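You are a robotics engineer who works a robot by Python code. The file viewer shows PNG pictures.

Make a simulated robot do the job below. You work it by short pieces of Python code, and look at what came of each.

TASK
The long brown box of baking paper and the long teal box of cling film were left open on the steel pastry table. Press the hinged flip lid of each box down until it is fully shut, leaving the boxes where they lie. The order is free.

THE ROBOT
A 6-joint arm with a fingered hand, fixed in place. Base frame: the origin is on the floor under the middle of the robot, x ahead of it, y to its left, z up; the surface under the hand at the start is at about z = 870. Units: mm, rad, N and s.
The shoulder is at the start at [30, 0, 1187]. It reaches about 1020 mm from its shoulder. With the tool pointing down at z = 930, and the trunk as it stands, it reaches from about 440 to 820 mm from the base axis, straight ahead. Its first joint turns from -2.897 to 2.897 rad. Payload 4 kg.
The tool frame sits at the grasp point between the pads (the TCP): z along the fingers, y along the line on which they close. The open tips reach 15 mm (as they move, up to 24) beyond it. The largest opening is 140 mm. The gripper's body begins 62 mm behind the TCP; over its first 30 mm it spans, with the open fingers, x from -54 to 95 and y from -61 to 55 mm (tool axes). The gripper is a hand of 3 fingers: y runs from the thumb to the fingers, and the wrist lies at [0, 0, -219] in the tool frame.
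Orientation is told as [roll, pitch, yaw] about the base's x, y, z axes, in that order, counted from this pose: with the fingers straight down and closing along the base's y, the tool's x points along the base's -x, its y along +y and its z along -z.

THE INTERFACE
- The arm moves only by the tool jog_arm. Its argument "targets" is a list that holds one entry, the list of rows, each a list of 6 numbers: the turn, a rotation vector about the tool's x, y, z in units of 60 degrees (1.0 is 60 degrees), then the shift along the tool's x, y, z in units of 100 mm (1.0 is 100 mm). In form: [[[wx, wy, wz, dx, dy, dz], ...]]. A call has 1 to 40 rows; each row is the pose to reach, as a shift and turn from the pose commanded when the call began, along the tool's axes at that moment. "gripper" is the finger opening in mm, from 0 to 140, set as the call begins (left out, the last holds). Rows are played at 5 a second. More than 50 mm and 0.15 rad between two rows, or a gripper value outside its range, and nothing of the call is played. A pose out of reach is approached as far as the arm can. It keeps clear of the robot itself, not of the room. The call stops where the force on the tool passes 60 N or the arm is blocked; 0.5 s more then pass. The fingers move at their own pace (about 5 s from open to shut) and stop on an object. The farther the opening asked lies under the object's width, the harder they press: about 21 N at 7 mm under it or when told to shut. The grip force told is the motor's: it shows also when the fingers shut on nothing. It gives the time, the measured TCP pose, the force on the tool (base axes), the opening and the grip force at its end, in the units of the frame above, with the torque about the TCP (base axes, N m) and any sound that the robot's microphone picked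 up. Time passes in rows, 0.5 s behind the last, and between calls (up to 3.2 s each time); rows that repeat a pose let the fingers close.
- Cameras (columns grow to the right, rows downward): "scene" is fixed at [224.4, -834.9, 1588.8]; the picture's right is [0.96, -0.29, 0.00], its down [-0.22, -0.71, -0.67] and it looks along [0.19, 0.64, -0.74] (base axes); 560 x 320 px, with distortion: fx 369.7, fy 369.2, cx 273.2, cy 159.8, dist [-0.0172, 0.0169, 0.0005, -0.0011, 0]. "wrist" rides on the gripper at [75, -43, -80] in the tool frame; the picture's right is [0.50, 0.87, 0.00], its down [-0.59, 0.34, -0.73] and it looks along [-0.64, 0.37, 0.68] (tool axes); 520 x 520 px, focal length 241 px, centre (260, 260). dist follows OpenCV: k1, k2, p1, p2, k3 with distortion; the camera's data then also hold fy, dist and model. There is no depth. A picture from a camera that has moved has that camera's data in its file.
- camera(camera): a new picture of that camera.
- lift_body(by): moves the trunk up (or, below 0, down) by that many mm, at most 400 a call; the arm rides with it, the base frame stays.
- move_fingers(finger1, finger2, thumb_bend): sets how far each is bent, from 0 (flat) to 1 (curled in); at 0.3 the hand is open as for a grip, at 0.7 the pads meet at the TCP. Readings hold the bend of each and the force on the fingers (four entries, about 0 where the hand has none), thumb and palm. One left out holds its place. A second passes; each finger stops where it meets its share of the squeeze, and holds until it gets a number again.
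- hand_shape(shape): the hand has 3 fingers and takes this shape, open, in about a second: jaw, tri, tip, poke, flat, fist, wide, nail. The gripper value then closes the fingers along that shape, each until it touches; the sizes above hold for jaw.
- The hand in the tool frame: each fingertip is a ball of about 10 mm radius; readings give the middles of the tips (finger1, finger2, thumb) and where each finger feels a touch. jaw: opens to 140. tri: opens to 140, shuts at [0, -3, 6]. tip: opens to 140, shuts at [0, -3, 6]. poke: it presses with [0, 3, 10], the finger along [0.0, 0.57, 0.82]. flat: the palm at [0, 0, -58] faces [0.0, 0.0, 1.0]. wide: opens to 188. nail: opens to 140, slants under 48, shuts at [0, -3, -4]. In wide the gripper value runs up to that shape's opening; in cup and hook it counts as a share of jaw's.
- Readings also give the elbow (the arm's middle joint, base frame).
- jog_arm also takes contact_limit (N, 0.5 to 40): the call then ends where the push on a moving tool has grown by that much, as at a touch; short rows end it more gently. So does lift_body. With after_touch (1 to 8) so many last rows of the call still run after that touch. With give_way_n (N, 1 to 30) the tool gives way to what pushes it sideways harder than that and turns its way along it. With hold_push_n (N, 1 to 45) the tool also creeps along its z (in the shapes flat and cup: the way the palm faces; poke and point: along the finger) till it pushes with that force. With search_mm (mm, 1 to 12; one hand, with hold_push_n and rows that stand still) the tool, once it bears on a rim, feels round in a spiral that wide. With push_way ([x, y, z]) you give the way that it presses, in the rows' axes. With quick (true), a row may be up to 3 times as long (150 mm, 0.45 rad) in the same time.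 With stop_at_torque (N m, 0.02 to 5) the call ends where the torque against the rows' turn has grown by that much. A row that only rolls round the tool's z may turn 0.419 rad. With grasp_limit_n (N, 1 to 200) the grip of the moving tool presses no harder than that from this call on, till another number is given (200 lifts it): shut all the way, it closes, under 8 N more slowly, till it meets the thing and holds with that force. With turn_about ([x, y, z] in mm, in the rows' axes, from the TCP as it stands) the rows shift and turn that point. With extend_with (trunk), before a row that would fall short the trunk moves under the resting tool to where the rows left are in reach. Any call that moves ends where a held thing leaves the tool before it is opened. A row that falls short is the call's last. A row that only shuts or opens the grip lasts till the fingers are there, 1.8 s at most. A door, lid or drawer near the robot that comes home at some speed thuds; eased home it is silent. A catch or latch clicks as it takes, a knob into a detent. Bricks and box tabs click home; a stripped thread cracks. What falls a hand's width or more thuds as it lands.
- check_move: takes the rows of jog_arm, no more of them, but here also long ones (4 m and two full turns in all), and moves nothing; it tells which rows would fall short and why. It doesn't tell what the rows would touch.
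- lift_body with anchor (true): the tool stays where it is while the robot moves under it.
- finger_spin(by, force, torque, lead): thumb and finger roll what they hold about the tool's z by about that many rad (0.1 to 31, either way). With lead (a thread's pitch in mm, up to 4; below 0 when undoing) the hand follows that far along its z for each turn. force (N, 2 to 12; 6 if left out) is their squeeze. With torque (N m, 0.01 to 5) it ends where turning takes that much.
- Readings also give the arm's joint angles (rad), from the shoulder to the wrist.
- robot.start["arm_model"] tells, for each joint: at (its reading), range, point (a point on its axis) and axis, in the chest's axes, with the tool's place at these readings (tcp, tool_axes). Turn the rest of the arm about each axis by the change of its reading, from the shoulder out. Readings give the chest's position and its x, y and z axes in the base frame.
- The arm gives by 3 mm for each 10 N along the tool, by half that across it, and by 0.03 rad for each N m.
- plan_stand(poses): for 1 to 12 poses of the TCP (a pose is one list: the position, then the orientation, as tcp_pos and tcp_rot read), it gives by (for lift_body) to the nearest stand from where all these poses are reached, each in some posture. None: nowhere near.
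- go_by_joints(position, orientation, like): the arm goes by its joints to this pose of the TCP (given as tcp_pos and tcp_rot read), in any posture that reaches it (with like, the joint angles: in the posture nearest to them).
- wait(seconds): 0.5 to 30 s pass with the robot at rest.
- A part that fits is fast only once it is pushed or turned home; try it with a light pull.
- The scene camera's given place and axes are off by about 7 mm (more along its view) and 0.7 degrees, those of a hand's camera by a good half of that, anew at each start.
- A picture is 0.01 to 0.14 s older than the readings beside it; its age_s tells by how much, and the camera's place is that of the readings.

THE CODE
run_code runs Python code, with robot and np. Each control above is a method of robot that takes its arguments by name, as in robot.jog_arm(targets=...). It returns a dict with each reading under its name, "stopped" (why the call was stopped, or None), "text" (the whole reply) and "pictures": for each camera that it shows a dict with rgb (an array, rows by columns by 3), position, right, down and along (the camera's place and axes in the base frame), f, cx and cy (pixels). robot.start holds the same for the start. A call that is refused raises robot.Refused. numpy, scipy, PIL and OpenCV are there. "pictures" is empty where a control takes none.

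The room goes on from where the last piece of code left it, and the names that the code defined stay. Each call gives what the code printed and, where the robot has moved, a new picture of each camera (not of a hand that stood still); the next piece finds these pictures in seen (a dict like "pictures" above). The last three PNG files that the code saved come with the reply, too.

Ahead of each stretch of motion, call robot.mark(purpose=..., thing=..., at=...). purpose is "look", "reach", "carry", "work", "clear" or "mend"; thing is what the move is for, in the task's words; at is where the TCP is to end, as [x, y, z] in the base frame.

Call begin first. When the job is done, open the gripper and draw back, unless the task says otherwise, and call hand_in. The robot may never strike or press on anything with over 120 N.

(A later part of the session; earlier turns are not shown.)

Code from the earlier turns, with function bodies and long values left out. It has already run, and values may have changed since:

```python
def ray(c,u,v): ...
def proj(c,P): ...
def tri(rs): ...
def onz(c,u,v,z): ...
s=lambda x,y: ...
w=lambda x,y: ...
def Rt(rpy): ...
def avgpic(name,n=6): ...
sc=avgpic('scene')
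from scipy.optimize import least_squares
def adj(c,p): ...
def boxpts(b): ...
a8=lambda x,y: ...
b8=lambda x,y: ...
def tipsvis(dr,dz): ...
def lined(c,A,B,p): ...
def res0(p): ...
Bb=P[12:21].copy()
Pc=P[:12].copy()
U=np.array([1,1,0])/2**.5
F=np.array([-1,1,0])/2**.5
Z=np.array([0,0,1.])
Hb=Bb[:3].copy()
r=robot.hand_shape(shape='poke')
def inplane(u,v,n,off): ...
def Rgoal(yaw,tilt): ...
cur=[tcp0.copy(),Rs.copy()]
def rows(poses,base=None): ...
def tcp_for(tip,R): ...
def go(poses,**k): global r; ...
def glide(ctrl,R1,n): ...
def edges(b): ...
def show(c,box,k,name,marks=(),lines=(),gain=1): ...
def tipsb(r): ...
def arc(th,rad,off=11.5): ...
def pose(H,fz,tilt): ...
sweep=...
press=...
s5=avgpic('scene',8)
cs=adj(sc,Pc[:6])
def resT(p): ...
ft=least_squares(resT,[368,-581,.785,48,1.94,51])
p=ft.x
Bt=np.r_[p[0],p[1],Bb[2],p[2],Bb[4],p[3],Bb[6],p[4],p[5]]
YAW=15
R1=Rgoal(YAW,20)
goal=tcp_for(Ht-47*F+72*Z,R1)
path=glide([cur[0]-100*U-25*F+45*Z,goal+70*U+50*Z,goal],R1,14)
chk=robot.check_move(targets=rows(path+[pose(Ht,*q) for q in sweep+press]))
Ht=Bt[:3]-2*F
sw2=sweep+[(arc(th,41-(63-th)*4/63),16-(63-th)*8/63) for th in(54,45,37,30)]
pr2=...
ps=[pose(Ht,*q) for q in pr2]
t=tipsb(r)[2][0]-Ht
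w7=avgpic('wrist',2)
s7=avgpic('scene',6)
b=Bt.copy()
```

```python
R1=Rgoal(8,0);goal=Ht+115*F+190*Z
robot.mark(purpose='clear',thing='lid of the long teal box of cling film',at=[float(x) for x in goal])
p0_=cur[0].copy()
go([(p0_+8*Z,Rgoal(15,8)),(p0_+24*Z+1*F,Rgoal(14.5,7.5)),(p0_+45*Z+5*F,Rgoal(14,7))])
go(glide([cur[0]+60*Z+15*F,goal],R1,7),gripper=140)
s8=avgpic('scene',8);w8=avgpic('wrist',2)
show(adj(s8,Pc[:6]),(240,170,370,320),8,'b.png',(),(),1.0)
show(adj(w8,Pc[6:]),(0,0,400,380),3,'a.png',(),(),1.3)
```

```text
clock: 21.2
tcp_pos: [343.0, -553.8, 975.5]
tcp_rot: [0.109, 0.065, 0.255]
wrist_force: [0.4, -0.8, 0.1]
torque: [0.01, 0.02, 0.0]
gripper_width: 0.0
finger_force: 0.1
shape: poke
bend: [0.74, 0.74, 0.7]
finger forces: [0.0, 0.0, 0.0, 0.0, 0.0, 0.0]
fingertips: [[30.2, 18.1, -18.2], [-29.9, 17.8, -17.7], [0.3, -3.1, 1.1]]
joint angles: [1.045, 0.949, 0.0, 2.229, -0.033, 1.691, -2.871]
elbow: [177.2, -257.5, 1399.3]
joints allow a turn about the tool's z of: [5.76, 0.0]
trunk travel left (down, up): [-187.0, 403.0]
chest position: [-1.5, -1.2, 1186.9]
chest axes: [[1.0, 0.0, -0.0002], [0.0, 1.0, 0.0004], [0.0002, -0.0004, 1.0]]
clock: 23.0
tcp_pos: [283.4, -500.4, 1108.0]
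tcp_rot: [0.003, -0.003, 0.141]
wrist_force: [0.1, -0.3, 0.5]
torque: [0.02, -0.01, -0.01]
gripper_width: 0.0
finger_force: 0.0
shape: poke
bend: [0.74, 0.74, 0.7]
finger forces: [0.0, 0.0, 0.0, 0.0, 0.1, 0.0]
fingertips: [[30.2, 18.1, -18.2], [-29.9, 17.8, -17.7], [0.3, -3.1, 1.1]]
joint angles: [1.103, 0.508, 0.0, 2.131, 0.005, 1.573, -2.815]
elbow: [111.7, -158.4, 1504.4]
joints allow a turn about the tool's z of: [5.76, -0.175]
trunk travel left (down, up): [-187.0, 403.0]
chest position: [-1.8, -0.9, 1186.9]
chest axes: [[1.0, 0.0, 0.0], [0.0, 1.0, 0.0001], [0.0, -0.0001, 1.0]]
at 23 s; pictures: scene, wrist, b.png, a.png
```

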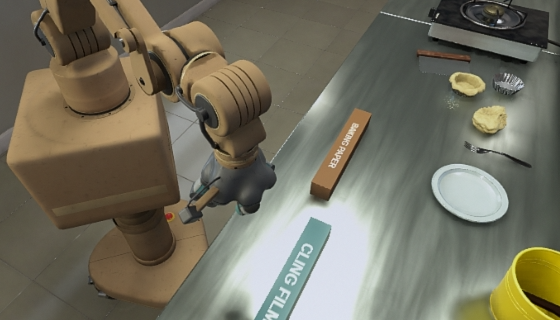

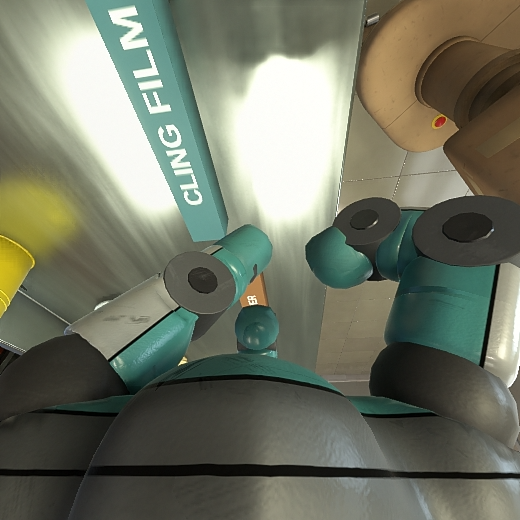

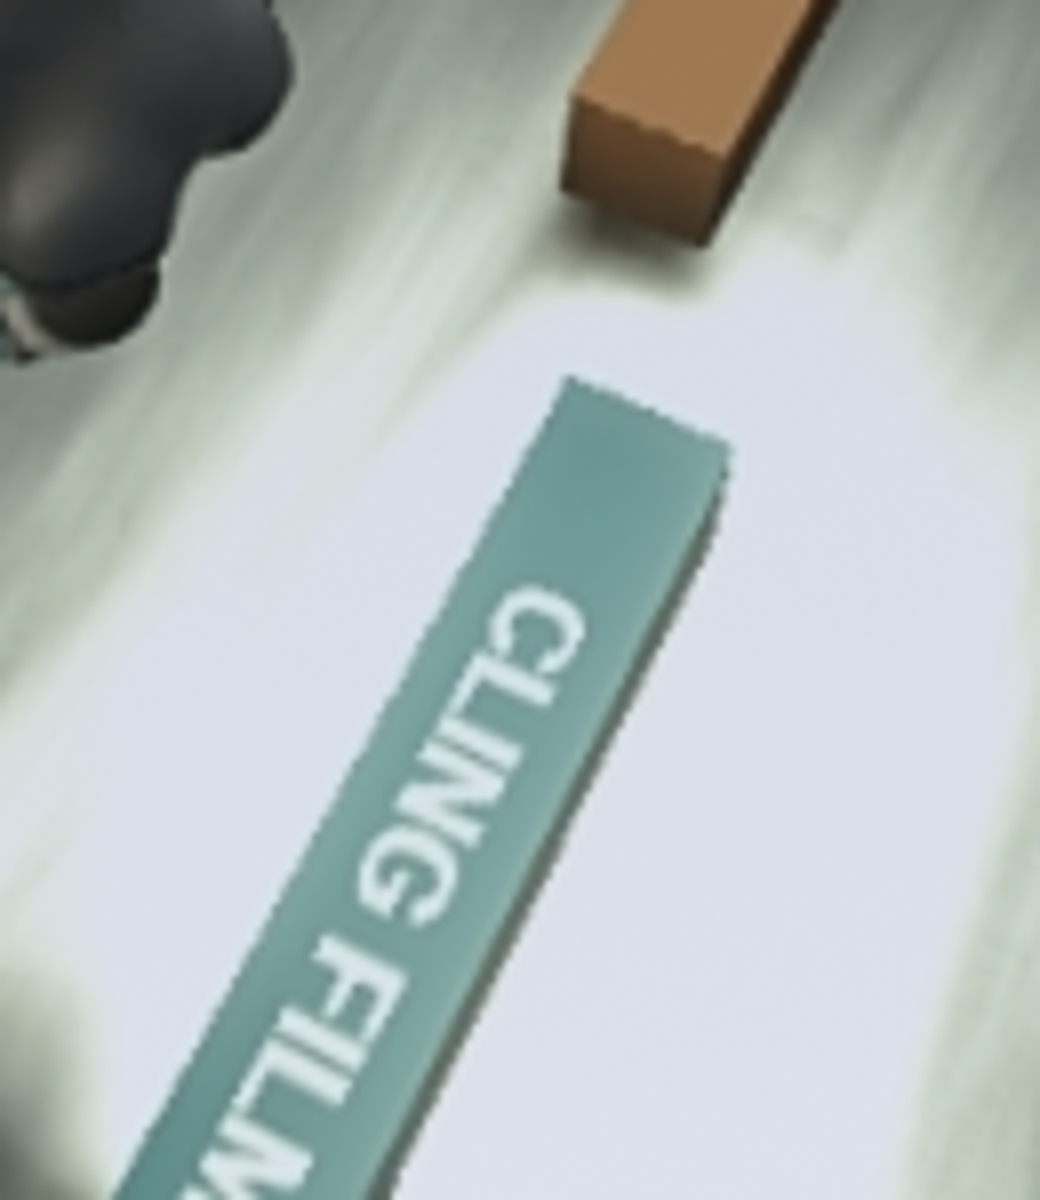

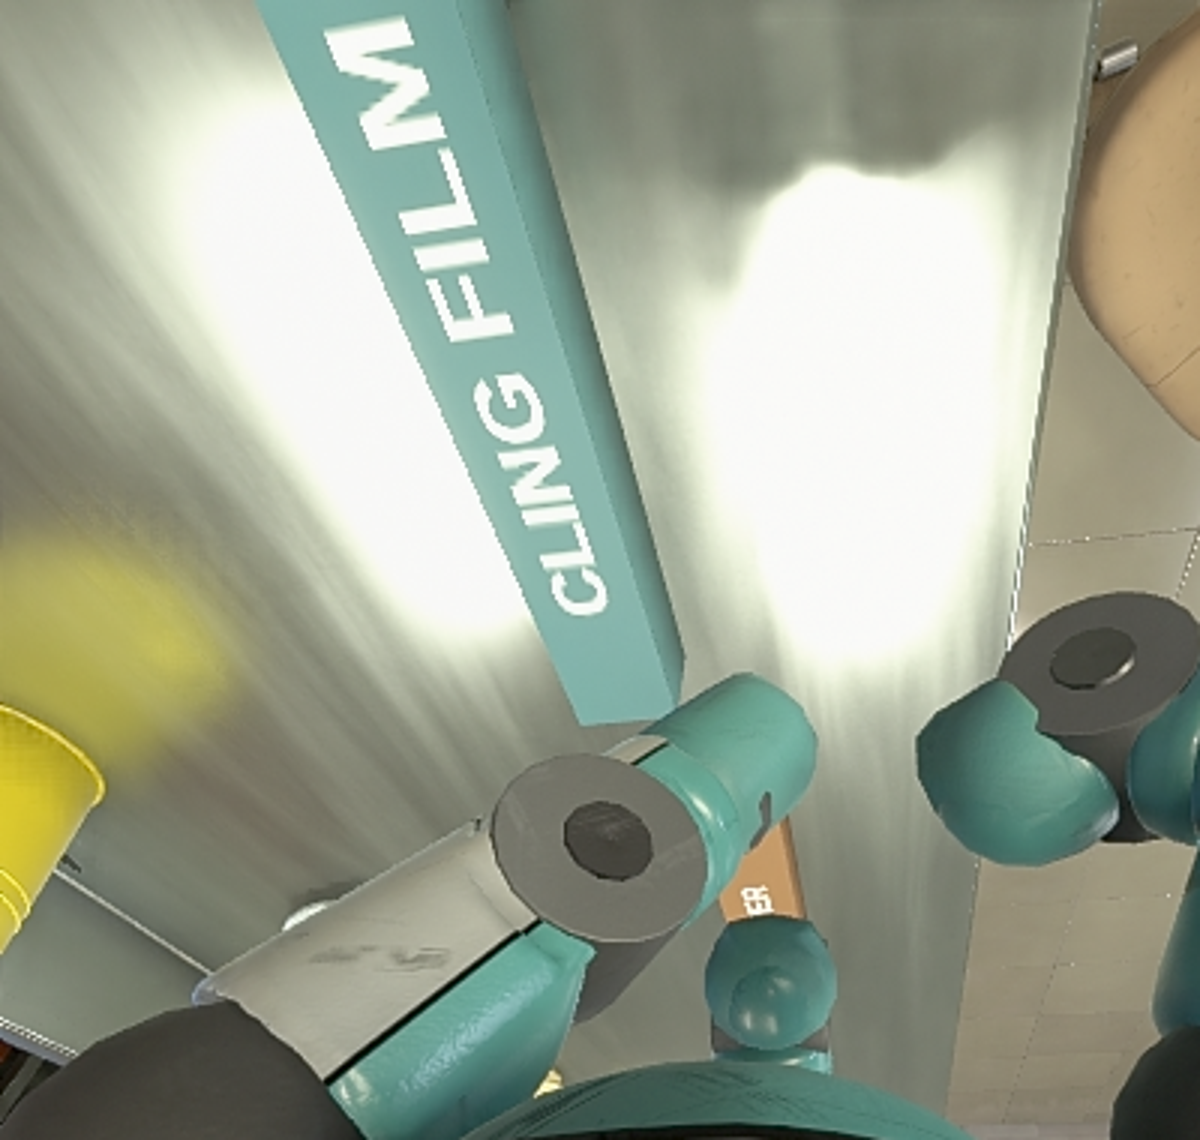

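```python
robot.mark(purpose='clear',thing='lid of the long teal box of cling film',at=[float(x) for x in goal])
r=robot.hand_shape(shape='jaw');print(r['text'])
```

```text
clock: 23.9
tcp_pos: [283.8, -500.5, 1107.7]
tcp_rot: [0.005, -0.003, 0.142]
wrist_force: [0.4, 0.0, -0.3]
torque: [0.0, 0.02, 0.0]
gripper_width: 140.0
finger_force: 0.1
shape: jaw
bend: [0.3, 0.3, 0.3]
finger forces: [0.1, 0.1, 0.0, 0.0, 0.0, 0.0]
fingertips: [[69.1, 39.8, 5.4], [-69.4, 39.6, 6.5], [-0.3, -76.7, 6.6]]
joint angles: [1.101, 0.508, 0.0, 2.131, 0.003, 1.574, -2.815]
elbow: [110.4, -158.4, 1505.9]
trunk travel left (down, up): [-187.0, 403.0]
chest position: [-1.6, -1.0, 1186.9]
chest axes: [[1.0, 0.0, -0.0001], [0.0, 1.0, 0.0001], [0.0001, -0.0001, 1.0]]
at 24 s; pictures: scene, wrist
```

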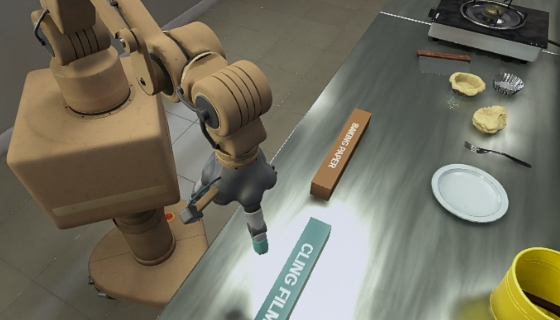

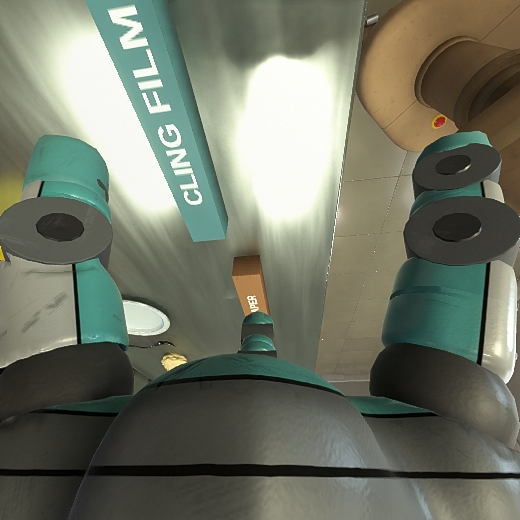

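Request:
hand_in()

```text
Handed in.
```

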